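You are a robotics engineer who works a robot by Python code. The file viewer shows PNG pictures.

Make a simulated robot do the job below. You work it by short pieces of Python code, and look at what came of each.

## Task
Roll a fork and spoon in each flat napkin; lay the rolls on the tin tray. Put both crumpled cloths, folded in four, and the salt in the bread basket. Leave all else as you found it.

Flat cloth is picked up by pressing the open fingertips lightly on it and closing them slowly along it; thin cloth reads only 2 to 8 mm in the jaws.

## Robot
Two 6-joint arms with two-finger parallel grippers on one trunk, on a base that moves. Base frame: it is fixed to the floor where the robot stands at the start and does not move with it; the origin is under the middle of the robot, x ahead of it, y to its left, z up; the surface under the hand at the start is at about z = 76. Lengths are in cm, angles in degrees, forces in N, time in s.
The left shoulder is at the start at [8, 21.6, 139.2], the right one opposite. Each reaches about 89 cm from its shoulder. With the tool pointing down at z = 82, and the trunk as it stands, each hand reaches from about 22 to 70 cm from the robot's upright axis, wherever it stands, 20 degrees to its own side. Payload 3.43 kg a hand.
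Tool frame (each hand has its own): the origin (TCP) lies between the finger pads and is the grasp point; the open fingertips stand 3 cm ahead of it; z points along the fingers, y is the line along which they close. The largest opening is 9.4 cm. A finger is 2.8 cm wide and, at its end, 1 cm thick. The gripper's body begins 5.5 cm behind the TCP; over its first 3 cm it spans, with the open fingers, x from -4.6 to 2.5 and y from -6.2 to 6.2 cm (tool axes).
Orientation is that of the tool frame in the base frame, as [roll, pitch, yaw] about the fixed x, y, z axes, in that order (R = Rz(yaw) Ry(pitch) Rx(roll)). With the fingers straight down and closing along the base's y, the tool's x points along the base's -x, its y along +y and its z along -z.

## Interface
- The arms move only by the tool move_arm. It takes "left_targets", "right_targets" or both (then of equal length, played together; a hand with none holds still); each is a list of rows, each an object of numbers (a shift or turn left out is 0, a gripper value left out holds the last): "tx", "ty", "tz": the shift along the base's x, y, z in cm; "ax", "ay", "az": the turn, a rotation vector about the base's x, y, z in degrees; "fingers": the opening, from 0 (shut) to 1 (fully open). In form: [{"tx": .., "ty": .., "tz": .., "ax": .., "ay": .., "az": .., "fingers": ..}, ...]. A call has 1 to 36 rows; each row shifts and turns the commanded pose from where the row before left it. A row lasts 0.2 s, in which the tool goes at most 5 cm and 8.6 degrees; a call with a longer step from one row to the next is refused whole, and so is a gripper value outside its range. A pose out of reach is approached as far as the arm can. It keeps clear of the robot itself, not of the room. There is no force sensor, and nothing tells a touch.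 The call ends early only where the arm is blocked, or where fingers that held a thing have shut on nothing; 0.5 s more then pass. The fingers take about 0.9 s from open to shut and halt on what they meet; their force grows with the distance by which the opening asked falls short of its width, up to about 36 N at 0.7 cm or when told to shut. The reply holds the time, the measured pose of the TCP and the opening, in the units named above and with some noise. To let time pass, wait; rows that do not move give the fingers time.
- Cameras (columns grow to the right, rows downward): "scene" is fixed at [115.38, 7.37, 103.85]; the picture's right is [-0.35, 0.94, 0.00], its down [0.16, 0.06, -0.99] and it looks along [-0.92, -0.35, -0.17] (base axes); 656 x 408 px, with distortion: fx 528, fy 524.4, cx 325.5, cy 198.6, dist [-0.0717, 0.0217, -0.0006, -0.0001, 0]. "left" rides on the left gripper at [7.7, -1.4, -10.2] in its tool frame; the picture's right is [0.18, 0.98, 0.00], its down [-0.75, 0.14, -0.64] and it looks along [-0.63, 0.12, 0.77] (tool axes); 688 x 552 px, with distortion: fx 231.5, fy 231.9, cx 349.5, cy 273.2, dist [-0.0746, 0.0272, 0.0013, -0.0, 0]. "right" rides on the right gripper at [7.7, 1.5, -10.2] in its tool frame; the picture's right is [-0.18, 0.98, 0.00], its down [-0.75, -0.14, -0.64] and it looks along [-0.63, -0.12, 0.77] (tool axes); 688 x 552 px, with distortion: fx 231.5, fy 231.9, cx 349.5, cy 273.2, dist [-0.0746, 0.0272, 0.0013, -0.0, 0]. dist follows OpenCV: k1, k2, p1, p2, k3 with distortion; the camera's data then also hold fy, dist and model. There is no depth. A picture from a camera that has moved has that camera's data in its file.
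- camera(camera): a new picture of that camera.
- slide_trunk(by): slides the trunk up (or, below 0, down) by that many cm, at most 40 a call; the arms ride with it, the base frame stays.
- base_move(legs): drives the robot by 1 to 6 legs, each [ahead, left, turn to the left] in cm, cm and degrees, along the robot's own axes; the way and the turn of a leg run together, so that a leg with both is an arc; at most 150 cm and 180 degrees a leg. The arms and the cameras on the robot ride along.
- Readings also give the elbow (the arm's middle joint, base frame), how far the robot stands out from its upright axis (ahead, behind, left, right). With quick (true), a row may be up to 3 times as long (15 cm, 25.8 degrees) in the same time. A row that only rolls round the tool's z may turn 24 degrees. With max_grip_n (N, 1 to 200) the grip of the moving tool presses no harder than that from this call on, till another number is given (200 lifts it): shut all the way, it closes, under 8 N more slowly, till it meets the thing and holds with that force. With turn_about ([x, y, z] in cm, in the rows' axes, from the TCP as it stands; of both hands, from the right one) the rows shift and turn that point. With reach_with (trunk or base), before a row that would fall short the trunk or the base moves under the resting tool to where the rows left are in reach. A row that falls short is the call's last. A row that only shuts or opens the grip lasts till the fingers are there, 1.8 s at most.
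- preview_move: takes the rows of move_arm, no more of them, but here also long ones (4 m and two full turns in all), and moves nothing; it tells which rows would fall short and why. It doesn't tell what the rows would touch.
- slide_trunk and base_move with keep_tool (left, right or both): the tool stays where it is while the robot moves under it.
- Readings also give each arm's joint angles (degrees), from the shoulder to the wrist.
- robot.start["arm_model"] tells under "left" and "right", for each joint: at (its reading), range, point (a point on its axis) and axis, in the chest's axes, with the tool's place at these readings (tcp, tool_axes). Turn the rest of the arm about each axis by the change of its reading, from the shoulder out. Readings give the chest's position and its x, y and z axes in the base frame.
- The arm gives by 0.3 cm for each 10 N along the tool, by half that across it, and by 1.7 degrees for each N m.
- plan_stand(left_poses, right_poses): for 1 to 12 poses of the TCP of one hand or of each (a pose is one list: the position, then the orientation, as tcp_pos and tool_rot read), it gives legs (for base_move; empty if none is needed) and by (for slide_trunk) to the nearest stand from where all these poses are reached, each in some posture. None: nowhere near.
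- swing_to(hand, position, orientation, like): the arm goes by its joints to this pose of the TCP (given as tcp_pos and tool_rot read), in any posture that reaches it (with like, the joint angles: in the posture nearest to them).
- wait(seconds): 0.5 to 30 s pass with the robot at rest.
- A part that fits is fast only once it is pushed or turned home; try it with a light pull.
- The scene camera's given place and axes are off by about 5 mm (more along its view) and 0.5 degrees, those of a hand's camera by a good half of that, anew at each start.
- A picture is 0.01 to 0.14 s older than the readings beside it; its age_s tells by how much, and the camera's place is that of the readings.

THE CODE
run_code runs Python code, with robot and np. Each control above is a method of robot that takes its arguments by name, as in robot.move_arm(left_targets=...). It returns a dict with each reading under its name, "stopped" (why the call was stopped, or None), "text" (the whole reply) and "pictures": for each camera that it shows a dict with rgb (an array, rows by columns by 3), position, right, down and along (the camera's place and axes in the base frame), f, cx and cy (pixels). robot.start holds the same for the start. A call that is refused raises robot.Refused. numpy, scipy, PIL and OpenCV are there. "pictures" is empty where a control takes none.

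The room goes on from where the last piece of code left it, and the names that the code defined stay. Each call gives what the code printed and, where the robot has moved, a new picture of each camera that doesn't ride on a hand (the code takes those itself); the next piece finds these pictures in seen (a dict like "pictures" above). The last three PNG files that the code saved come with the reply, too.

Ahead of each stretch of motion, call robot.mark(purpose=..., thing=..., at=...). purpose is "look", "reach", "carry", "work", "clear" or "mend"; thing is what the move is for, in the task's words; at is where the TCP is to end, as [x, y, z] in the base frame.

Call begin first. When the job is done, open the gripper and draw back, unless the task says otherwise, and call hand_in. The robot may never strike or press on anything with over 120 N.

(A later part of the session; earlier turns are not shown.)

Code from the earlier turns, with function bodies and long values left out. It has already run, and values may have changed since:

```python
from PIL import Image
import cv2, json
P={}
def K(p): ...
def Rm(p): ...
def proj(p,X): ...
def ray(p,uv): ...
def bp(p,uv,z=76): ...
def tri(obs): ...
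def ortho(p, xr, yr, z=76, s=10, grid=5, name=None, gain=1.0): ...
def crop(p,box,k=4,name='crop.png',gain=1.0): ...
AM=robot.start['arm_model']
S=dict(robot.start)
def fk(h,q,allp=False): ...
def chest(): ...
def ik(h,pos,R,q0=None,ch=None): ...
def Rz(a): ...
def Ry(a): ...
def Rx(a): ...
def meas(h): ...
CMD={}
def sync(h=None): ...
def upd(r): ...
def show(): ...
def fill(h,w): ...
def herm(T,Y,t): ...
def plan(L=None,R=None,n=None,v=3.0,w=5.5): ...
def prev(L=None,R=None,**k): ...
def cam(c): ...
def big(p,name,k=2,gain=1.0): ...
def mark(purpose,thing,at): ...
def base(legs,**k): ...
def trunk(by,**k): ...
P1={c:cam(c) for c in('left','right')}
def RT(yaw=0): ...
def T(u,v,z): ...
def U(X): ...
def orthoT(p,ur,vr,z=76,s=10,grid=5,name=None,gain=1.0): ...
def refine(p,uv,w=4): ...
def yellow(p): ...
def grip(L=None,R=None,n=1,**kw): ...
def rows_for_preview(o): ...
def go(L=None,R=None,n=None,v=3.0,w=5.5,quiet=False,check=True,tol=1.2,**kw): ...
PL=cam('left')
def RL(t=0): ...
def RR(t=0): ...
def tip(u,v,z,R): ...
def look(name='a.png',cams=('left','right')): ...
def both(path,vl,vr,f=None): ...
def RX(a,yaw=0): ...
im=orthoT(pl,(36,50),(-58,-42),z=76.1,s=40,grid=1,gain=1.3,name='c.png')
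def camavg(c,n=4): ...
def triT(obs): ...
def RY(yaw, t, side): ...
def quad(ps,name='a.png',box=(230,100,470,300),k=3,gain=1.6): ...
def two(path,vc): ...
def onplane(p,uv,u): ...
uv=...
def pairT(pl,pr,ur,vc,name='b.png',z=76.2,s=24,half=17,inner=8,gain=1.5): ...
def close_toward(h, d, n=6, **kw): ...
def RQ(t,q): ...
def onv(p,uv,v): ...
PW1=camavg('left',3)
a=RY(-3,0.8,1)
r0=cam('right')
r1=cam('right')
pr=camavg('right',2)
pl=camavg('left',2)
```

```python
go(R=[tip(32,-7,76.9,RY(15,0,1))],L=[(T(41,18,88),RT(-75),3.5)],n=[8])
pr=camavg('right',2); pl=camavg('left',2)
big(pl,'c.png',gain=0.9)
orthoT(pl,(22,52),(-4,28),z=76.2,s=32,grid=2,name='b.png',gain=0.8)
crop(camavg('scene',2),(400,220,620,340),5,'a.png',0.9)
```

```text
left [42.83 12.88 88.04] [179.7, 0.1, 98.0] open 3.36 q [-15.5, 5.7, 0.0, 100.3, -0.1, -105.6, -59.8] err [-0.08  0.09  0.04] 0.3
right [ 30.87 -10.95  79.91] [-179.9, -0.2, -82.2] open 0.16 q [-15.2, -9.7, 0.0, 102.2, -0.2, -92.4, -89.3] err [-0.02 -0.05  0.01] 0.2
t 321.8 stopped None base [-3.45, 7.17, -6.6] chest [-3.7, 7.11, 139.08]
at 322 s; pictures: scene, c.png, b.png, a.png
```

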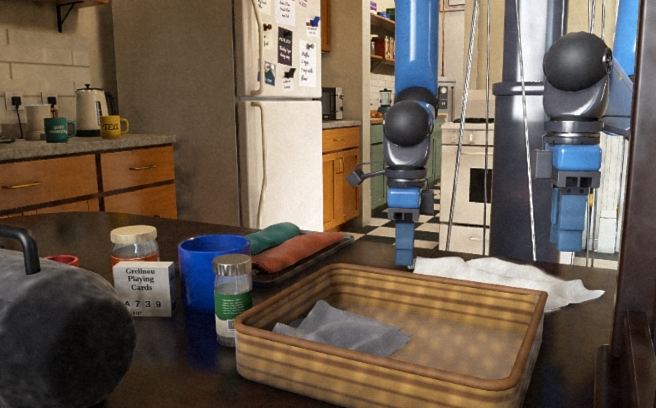

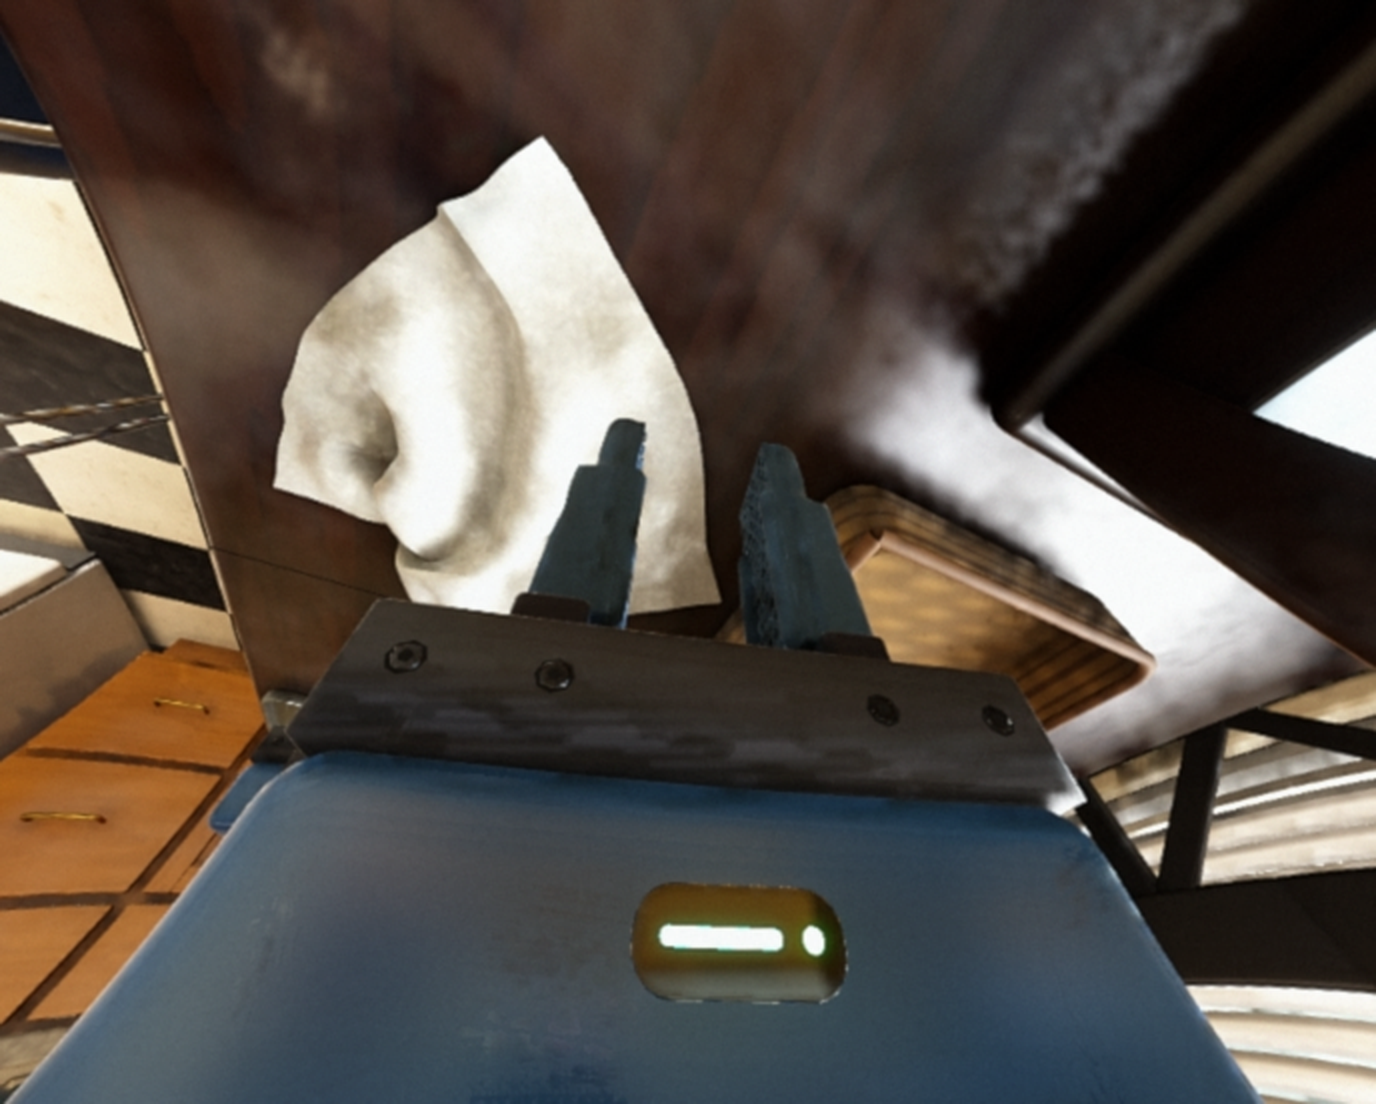

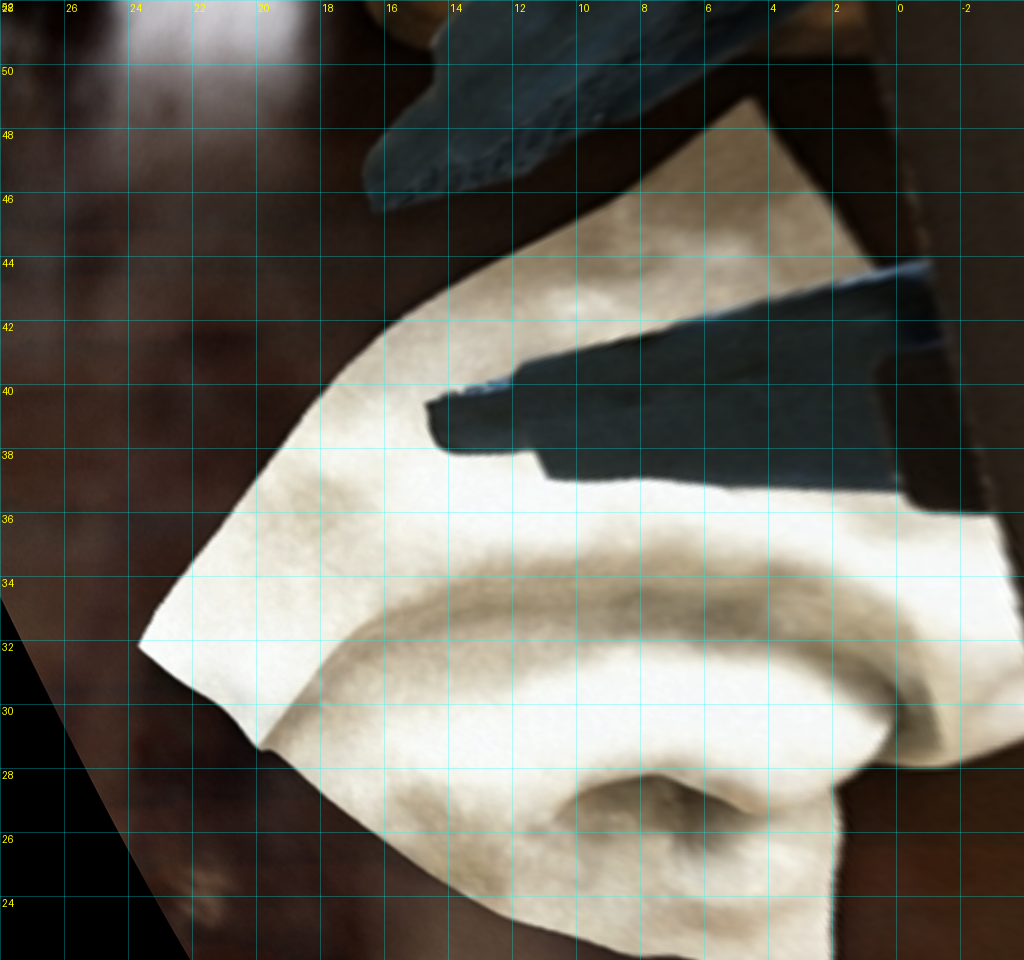

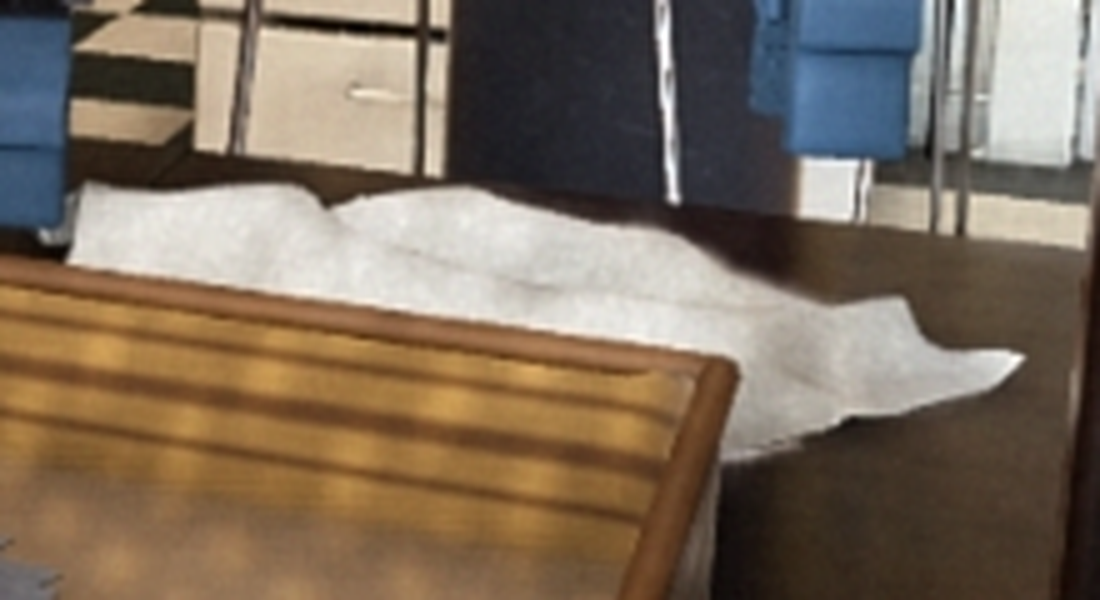

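```python
mark('reach','white cloth',T(42.5,2,79))
go(R=[tip(27.5,-11.3,76.9,RY(30,0,1))],L=[(T(42,6,85),RY(38,0,-1),3.5)],n=[6])
pl=camavg('left',2)
big(pl,'c.png',gain=0.9)
orthoT(pl,(32,52),(-8,16),z=76.2,s=40,grid=1,name='b.png',gain=0.8)
```

```text
left [42.37  0.83 85.02] [-180.0, 0.1, 120.7] open 3.36 q [-30.2, 14.3, 0.0, 83.5, 0.0, -97.8, -22.3] err [-0.05  0.07  0.02] 0.2
right [ 25.87 -14.66  79.91] [-179.8, -0.3, -67.2] open 0.16 q [-8.3, -18.2, 0.0, 109.3, -0.2, -90.8, -111.2] err [-0.02 -0.05  0.01] 0.4
t 323.5 stopped None base [-3.45, 7.17, -6.6] chest [-3.68, 7.12, 139.08]
at 323 s; pictures: scene, c.png, b.png
```

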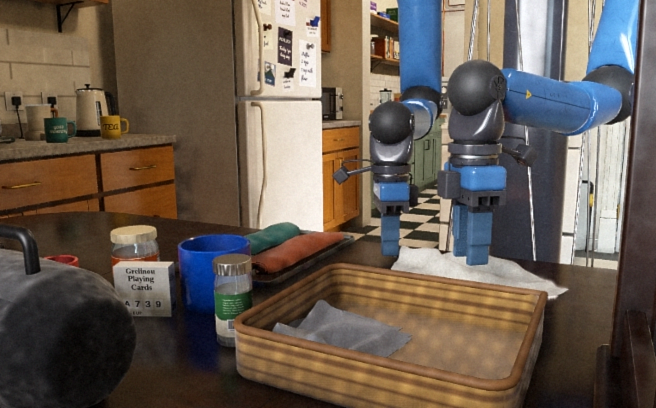

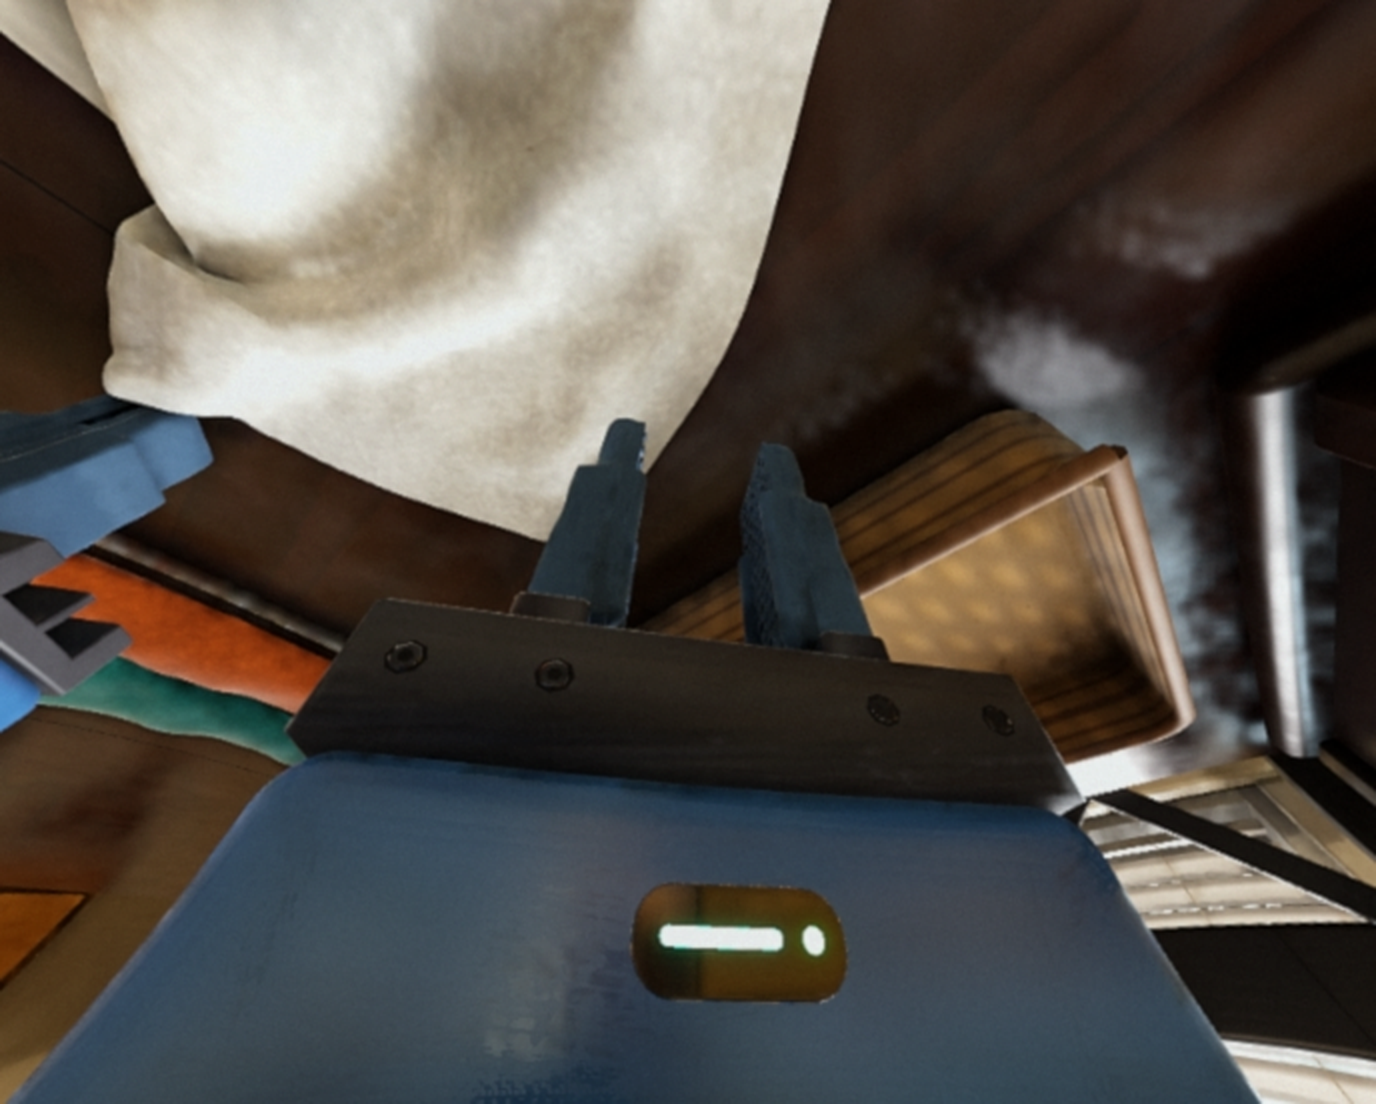

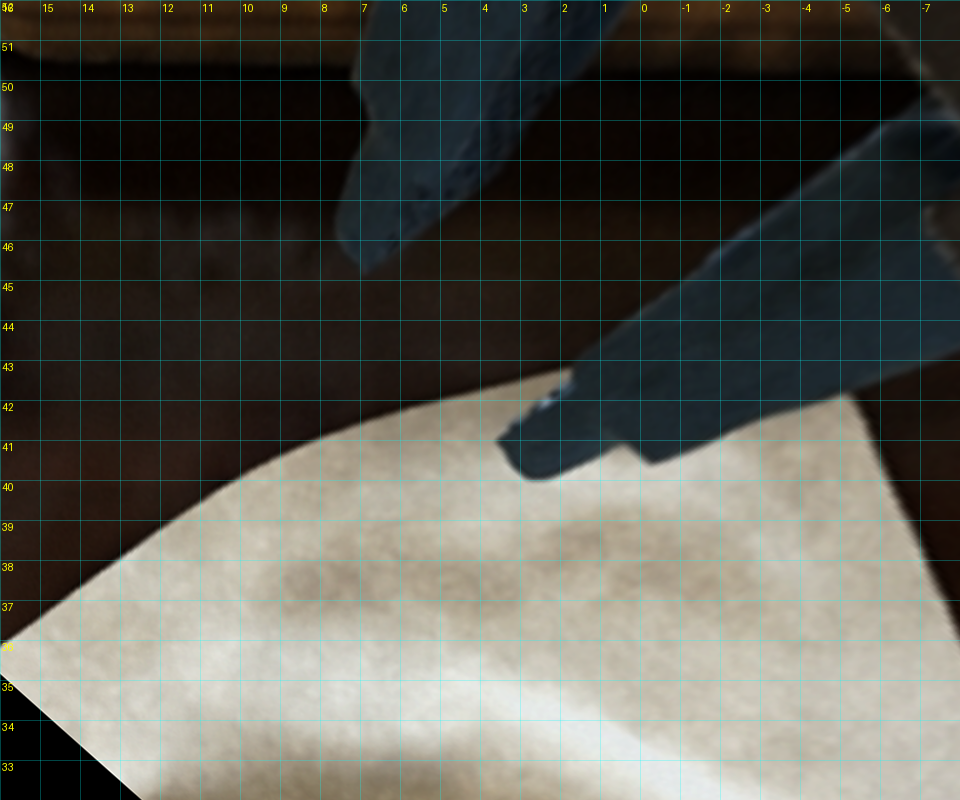

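```python
import inspect
pl=camavg('left'); pr=camavg('right'); ps=camavg('scene')
Image.fromarray(np.hstack([pl['rgb'],pr['rgb']])).save('a.png')
a=orthoT(pl,(16,56),(-22,22),z=76.2,s=18,grid=2,gain=1.3); b=orthoT(pr,(16,56),(-22,22),z=76.2,s=18,grid=2,gain=1.3)
Image.fromarray(np.hstack([a,b])).save('b.png')
big(ps,'c.png',2)
show()
print(U(CMD['left'][0]),U(CMD['right'][0]))
```

```text
left [42.37  0.83 85.02] [-180.0, 0.1, 120.7] open 3.36 q [-30.2, 14.3, 0.0, 83.5, 0.0, -97.8, -22.3] err [-0.05  0.07  0.02] 0.2
right [ 25.87 -14.66  79.91] [-179.8, -0.3, -67.2] open 0.16 q [-8.3, -18.2, 0.0, 109.3, -0.2, -90.8, -111.2] err [-0.02 -0.05  0.01] 0.4
t 323.5 stopped None base [-3.45, 7.17, -6.6] chest [-3.68, 7.12, 139.08]
[42.  6. 85.] [ 27.5 -11.3  79.9]
at 323 s; pictures: a.png, b.png, c.png
```

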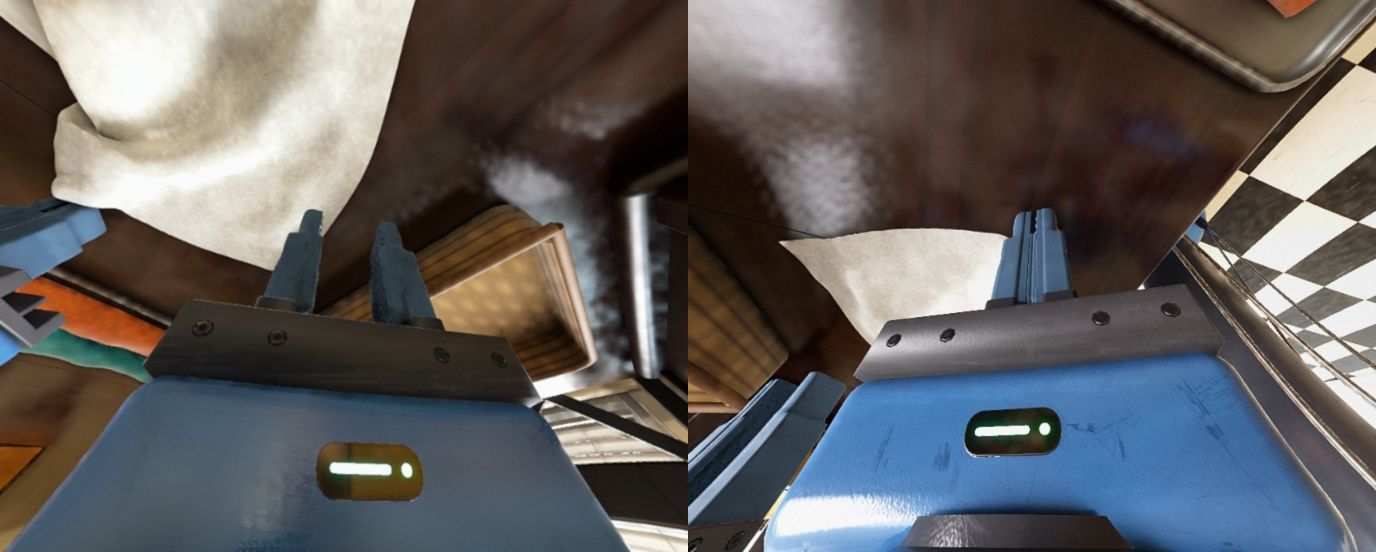

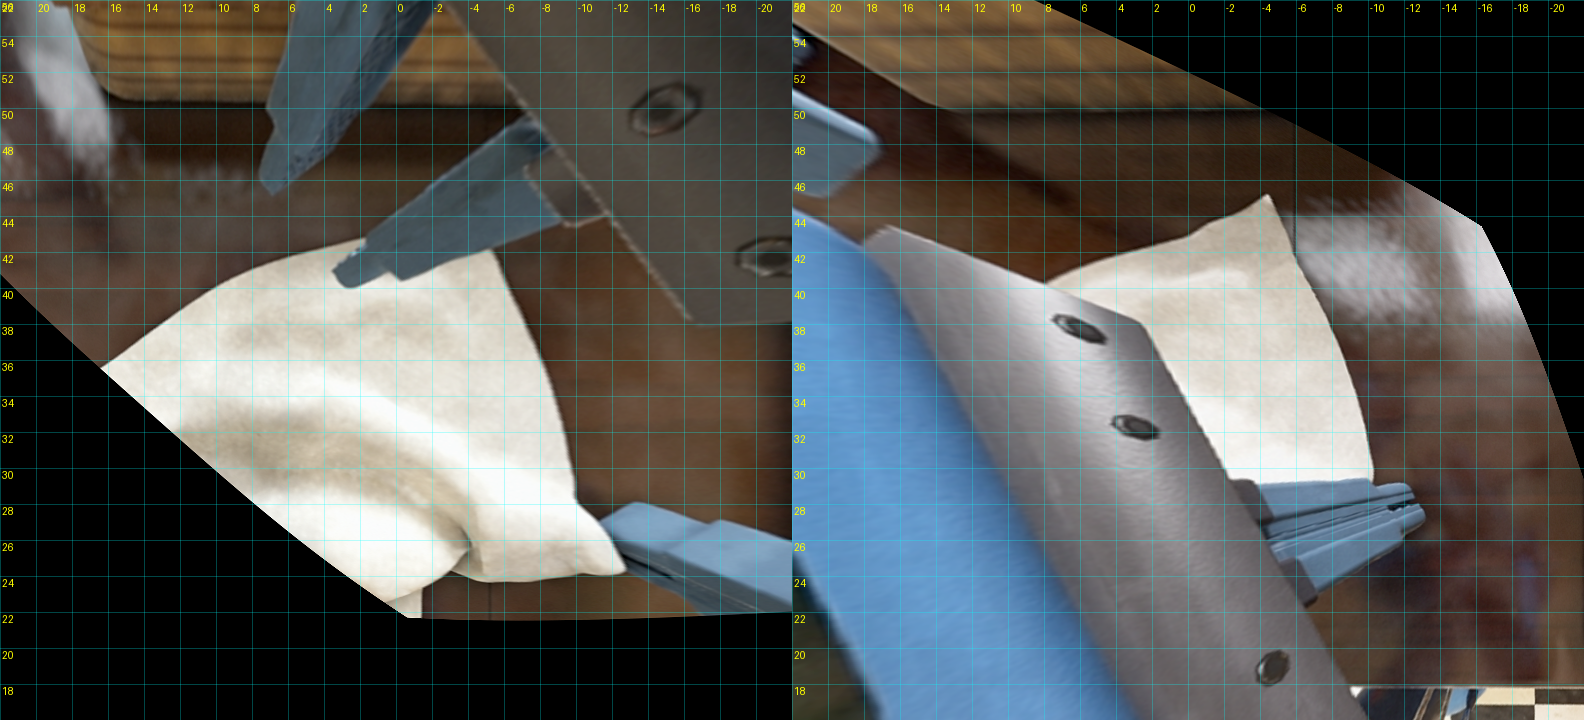

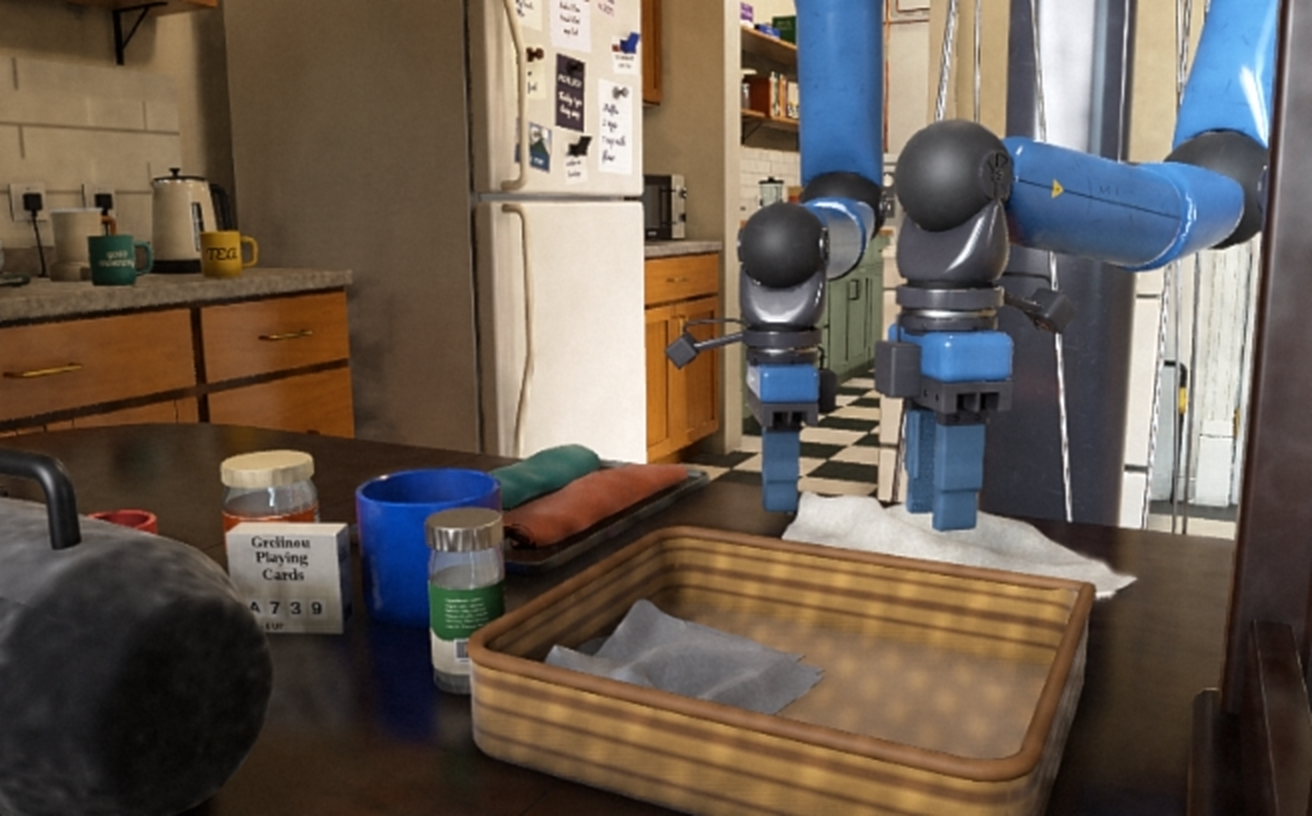

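```python
crop(pl,(0,0,260,300),4,'a.png',1.0)
crop(pr,(70,170,420,360),4,'b.png',1.2)
crop(ps,(360,220,590,310),6,'c.png',1.0)
print(AM['left']['range'],AM['right']['range'])
print(U(pl['position']),U(pr['position']))
```

```text
[[-107.0, 107.0], [-66.0, 124.0], [0.0, 0.0], [2.0, 147.0], [-164.0, 164.0], [-115.0, 115.0], [-172.0, 172.0]] [[-107.0, 107.0], [-66.0, 124.0], [0.0, 0.0], [2.0, 147.0], [-164.0, 164.0], [-115.0, 115.0], [-172.0, 172.0]]
[36.02 11.27 95.18] [ 30.   -18.71  90.08]
at 323 s; pictures: a.png, b.png, c.png
```

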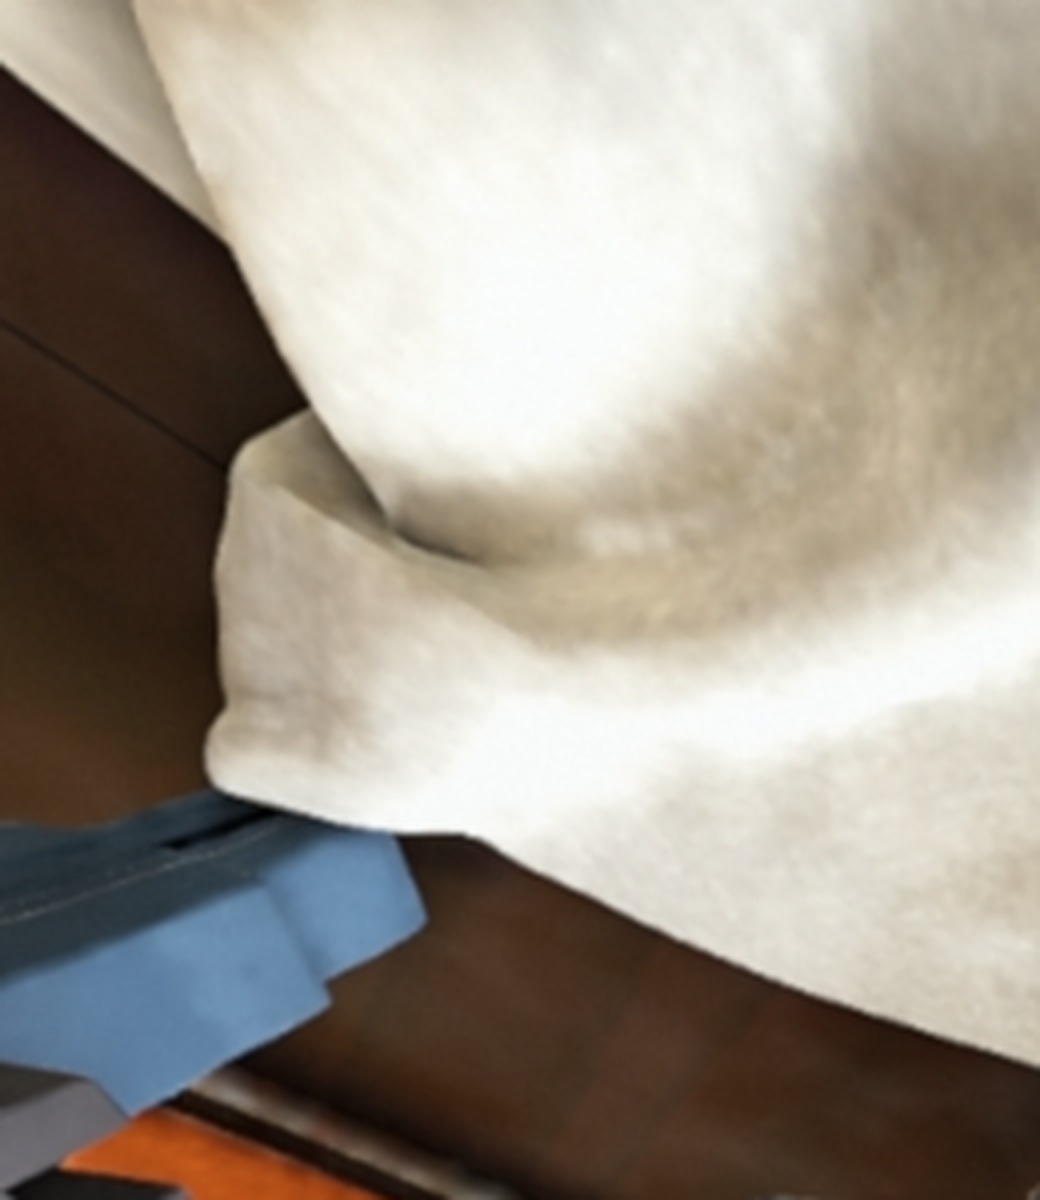

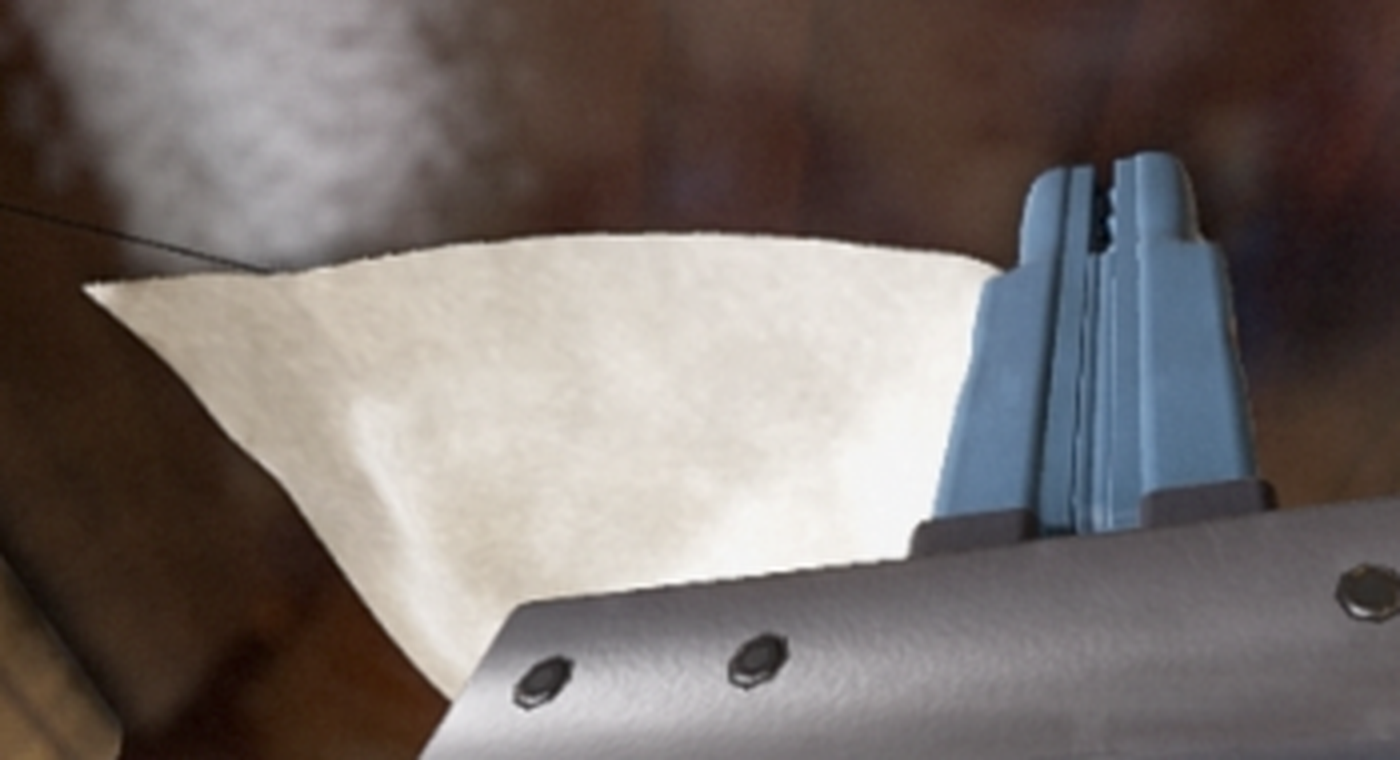

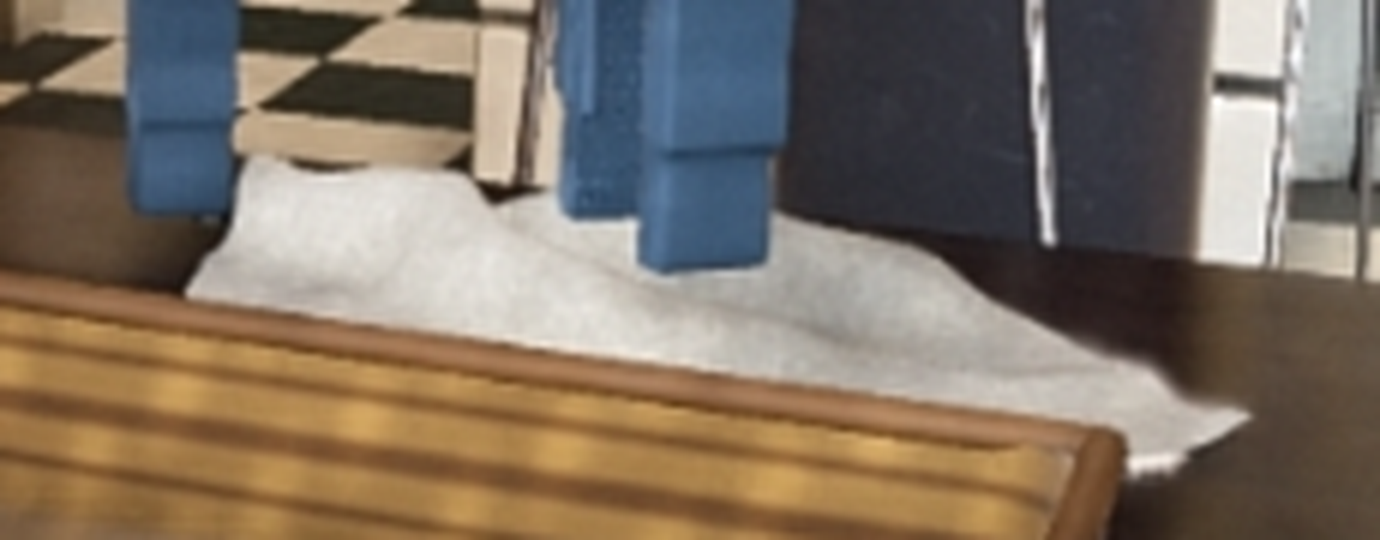

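```python
import linecache
fn=go.__code__.co_filename; print(fn, two.__code__.co_filename)
def _x(): pass
print(_x.__code__.co_filename)
ks=[k for k in linecache.cache if k[:5]==fn[:5]]
print(len(ks),ks[-12:])
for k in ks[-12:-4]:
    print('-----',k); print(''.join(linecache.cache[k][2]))
```

```text
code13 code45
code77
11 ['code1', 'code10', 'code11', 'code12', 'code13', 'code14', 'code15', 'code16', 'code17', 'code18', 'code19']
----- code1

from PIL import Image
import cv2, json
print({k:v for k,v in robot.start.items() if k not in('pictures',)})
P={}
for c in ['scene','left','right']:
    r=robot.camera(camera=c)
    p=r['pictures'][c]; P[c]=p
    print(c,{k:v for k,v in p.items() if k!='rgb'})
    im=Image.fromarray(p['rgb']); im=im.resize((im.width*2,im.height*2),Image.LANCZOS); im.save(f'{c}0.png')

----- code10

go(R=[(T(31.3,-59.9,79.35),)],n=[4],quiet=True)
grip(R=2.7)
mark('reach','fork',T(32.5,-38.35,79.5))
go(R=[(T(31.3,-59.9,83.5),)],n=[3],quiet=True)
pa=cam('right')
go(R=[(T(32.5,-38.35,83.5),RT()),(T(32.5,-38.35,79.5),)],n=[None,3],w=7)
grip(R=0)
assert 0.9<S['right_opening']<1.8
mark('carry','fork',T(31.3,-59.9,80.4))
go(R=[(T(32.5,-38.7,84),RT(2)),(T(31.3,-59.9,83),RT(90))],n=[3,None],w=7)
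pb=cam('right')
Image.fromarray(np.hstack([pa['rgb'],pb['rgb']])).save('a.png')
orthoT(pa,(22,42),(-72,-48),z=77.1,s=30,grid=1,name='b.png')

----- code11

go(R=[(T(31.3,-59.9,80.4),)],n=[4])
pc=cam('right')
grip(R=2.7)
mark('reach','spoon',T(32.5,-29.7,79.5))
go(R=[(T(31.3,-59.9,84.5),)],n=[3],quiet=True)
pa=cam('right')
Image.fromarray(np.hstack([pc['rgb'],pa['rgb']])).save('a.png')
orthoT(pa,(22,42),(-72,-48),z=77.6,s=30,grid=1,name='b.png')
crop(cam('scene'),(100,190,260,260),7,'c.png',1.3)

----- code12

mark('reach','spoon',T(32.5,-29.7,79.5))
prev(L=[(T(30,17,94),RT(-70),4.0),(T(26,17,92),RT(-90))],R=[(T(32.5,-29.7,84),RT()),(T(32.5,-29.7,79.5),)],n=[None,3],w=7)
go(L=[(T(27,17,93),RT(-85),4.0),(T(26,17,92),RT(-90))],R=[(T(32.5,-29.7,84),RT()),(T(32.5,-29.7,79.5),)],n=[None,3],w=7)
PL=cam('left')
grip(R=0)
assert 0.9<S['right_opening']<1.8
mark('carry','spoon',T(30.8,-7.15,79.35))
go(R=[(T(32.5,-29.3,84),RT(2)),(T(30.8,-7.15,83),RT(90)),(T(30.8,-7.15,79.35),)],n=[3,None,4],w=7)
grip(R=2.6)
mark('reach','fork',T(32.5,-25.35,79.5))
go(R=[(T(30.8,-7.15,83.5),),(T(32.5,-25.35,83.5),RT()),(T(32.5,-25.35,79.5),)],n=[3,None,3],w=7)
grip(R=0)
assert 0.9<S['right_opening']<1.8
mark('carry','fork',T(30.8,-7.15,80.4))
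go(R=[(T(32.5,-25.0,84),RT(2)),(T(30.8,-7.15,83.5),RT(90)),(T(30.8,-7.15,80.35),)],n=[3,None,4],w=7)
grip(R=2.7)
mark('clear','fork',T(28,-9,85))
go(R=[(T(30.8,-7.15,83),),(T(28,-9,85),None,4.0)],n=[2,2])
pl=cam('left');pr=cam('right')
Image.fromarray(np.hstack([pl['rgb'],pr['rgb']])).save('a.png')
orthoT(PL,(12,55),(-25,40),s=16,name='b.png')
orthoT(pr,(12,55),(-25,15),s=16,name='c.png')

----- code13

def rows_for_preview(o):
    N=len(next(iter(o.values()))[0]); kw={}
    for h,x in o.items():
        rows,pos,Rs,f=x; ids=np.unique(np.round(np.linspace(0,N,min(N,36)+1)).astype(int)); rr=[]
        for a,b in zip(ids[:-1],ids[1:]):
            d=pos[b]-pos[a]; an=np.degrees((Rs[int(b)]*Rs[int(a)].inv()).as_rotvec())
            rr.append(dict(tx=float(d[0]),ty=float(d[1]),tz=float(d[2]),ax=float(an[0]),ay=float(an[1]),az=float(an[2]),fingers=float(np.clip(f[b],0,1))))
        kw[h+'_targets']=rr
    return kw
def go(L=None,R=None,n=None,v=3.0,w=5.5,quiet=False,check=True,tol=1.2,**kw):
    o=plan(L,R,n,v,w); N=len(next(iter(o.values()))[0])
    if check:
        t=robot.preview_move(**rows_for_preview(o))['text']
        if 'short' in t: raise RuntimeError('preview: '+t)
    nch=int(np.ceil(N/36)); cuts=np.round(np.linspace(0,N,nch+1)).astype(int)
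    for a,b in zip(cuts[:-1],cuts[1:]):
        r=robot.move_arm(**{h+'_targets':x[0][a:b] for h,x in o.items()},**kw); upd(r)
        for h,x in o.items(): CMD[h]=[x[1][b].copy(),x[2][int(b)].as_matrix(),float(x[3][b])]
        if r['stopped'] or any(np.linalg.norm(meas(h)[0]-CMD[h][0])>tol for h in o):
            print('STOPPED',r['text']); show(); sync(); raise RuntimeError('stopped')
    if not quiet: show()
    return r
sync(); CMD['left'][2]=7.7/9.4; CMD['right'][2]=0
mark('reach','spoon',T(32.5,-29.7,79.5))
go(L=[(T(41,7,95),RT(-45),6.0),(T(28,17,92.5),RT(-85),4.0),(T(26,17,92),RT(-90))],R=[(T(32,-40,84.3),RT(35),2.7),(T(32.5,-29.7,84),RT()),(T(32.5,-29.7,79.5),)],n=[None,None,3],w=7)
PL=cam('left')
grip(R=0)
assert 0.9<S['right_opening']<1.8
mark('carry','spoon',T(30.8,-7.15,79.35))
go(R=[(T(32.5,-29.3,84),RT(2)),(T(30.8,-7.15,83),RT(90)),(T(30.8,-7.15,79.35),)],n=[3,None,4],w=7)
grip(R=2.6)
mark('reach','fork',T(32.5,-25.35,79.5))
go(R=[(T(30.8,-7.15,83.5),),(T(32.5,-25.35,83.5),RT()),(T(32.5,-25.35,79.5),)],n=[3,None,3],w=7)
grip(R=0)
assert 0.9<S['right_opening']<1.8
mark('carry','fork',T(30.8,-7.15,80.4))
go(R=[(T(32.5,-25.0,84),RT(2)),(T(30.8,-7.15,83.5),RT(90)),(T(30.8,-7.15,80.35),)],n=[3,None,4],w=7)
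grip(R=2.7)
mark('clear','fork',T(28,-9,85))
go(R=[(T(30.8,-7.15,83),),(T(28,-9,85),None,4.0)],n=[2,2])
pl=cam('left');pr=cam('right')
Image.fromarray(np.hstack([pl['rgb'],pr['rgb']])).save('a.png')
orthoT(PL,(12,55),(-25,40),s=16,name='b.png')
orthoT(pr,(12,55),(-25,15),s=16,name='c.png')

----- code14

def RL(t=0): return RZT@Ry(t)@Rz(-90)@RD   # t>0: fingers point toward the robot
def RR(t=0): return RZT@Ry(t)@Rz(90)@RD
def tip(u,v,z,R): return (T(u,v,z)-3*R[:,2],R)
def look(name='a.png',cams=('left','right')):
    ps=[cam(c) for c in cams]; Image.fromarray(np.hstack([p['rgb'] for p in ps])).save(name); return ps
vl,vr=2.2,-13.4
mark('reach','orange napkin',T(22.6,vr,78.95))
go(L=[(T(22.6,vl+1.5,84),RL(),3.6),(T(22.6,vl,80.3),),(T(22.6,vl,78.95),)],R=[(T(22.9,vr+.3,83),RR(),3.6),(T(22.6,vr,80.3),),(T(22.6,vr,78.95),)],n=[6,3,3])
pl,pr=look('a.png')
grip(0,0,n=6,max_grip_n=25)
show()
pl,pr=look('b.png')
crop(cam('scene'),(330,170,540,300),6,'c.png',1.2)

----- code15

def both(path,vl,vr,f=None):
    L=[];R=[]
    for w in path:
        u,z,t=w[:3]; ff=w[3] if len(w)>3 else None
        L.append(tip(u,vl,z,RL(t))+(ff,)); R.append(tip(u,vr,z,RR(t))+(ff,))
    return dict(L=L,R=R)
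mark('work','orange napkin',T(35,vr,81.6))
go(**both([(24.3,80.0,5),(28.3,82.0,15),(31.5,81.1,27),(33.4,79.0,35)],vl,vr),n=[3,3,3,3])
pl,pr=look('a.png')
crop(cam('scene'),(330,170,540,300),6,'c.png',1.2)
at 323 s; pictures: none, as the robot has not moved
```

```python
aL=RY(-66.5,0.8,-1)
mark('reach','white cloth',T(42.6,-3.5,78.9))
go(L=[(T(42,1.5,84.5),RY(-15,0,-1),3.5),tip(42.6,-3.4,78.6,aL)],n=[7,7],w=8)
pl=camavg('left',3); pr=camavg('right',3)
Image.fromarray(np.hstack([pl['rgb'],pr['rgb']])).save('a.png')
a=orthoT(pl,(34,50),(-12,4),z=76.15,s=45,grid=1,gain=1.0); b=orthoT(pr,(34,50),(-12,4),z=76.15,s=45,grid=1,gain=1.0)
Image.fromarray(np.hstack([a,b])).save('b.png')
```

```text
left [41.83 -8.64 81.56] [-179.1, -0.1, 16.3] open 3.36 q [-39.4, 26.1, 0.0, 59.6, -0.4, -86.4, -117.5] err [-0.03  0.04 -0.04] 0.2
right [ 25.88 -14.67  79.9 ] [-179.8, -0.3, -67.2] open 0.16 q [-8.4, -18.1, 0.0, 109.3, -0.2, -90.8, -111.2] err [-0.01 -0.06  0.  ] 0.4
t 327.5 stopped None base [-3.45, 7.17, -6.6] chest [-3.68, 7.08, 139.08]
at 328 s; pictures: scene, a.png, b.png
```

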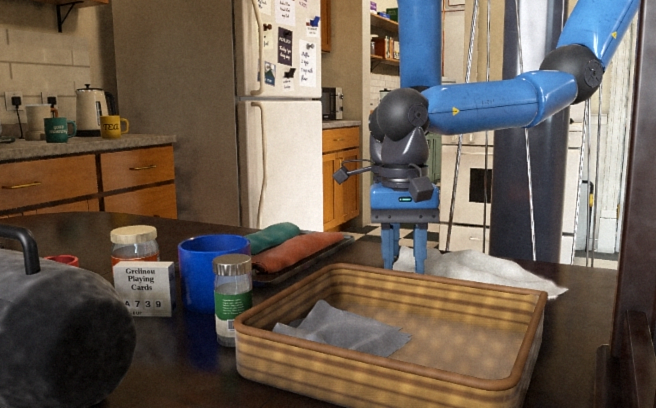

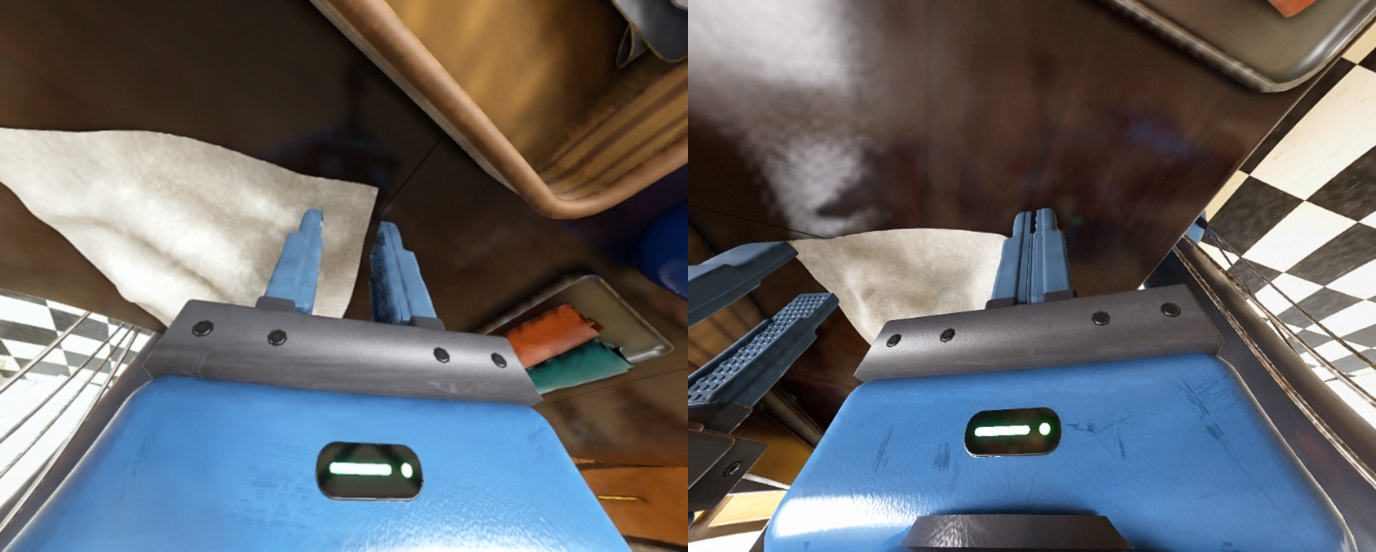

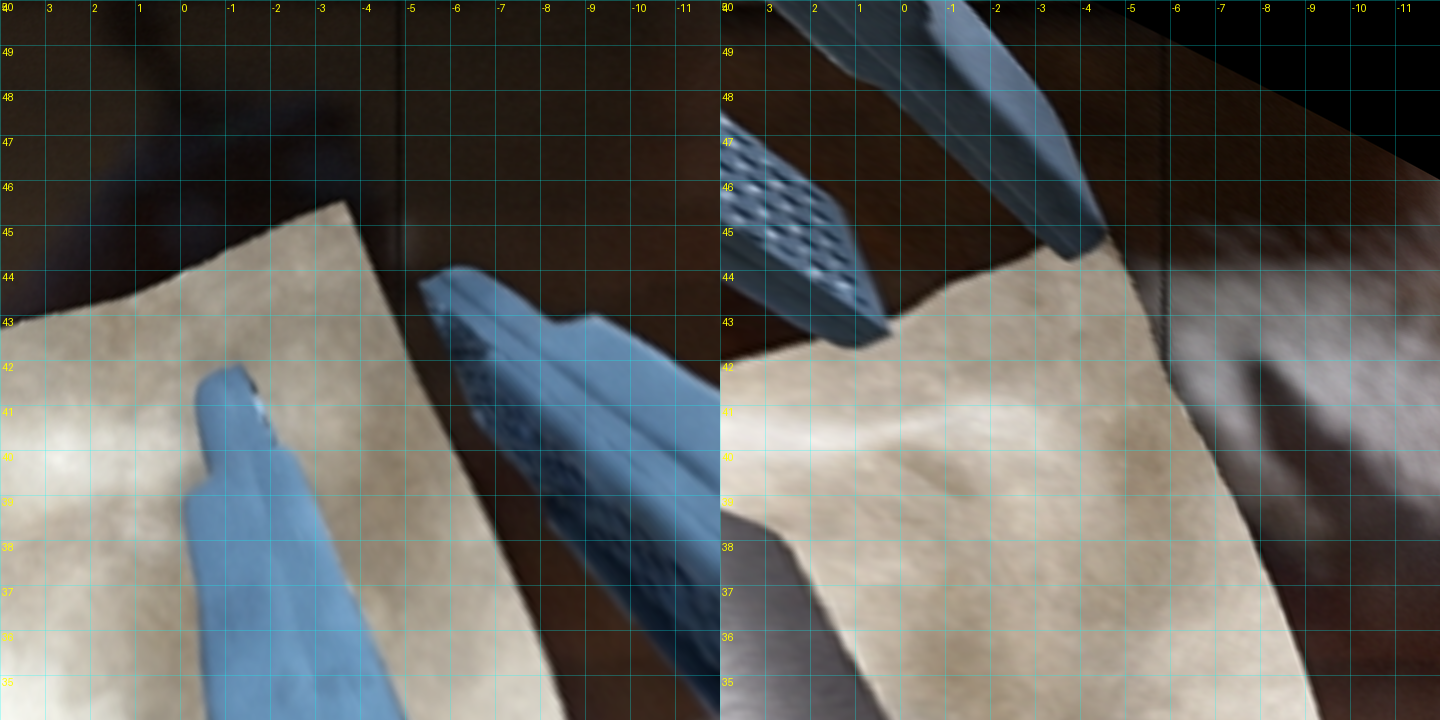

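```python
p,Rm=meas('left'); o=S['left_opening']/2
pts=[p+Rm@np.array([1.4,s*o,z]) for s in(-1,1) for z in(3,2,0)]
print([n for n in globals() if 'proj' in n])
uv=proj(pl,np.array(pts)) if 'proj' in globals() else None
print(uv)
im=np.array(crop(pl,(280,170,420,290),8,'a.png',1.2))
for a,b in uv: cv2.circle(im,(int((a+.5-280)*8),int((b+.5-170)*8)),4,(255,0,0),-1)
Image.fromarray(im).save('a.png')
```

```text
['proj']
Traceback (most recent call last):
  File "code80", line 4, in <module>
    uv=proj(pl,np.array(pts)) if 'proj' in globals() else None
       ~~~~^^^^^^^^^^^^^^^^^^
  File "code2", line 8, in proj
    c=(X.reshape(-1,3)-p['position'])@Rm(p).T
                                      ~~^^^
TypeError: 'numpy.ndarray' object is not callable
at 328 s; pictures: none, as the robot has not moved
```

```python
src=''.join(linecache.cache['code2'][2]); line=[l for l in src.splitlines() if l.startswith('def Rm')]; print(line)
exec(line[0])
p_,R_=meas('left'); o_=S['left_opening']/2
pts=[p_+R_@np.array([1.4,s*o_,z]) for s in(-1,1) for z in(3,2,0)]
uv=proj(pl,np.array(pts)); print(uv)
im=np.array(crop(pl,(280,170,420,290),8,'a.png',1.2))
for a,b in uv: cv2.circle(im,(int((a+.5-280)*8),int((b+.5-170)*8)),4,(255,0,0),-1)
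Image.fromarray(im).save('a.png')
```

```text
["def Rm(p): return np.array([p['right'],p['down'],p['along']])"]
[[326.90541104 211.56875063]
 [325.59113746 219.12189673]
 [322.45247502 237.28225009]
 [380.20839322 220.69955097]
 [381.97742464 228.57354443]
 [386.17328947 247.38479893]]
at 328 s; pictures: a.png
```

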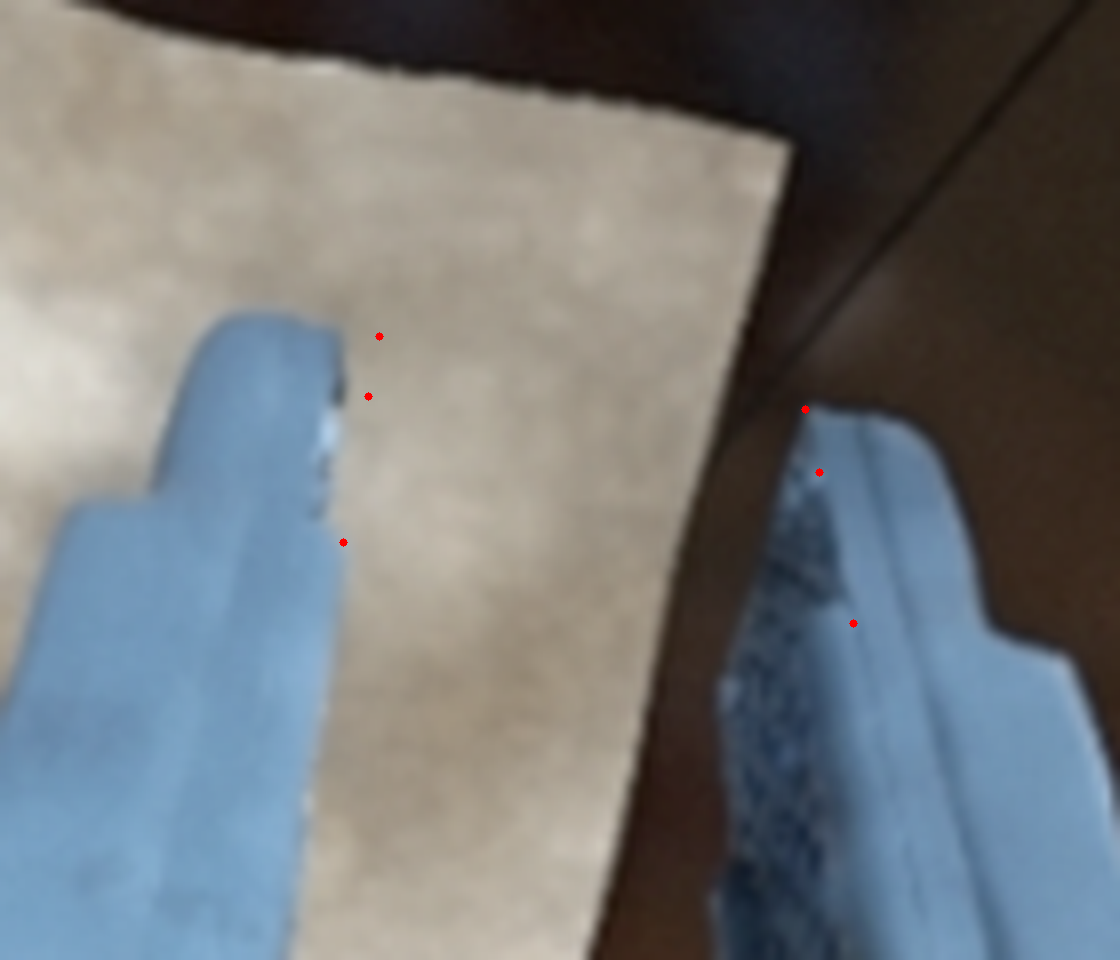

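```python
aL=RY(-67,0.8,-1)
mark('reach','white cloth',T(43.35,-2.9,78.9))
go(L=[tip(43.35,-2.9,77.0,aL)+(3.5,),tip(43.35,-2.9,75.88,aL)],n=[2,2])
l0=cam('left')
grip(L=0,n=3,max_grip_n=25)
l1=cam('left'); pr=cam('right')
Image.fromarray(np.hstack([crop(p,(230,100,470,300),3,'a.png',0.9) for p in(l0,l1)])).save('a.png')
big(pr,'b.png')
```

```text
left [42.66 -8.29 79.17] [-179.4, -0.1, 15.9] open 3.34 q [-38.4, 28.2, 0.0, 51.6, -0.4, -80.3, -118.9] err [-0.01 -0.01  0.29] 0.2
right [ 25.81 -14.63  79.94] [-179.8, -0.4, -67.2] open 0.16 q [-8.4, -18.1, 0.0, 109.2, -0.2, -90.8, -111.2] err [-0.08 -0.02  0.04] 0.5
t 328.7 stopped None base [-3.45, 7.18, -6.6] chest [-3.81, 7.15, 139.1]
grip 0.2 0.16 None
at 330 s; pictures: scene, a.png, b.png
```

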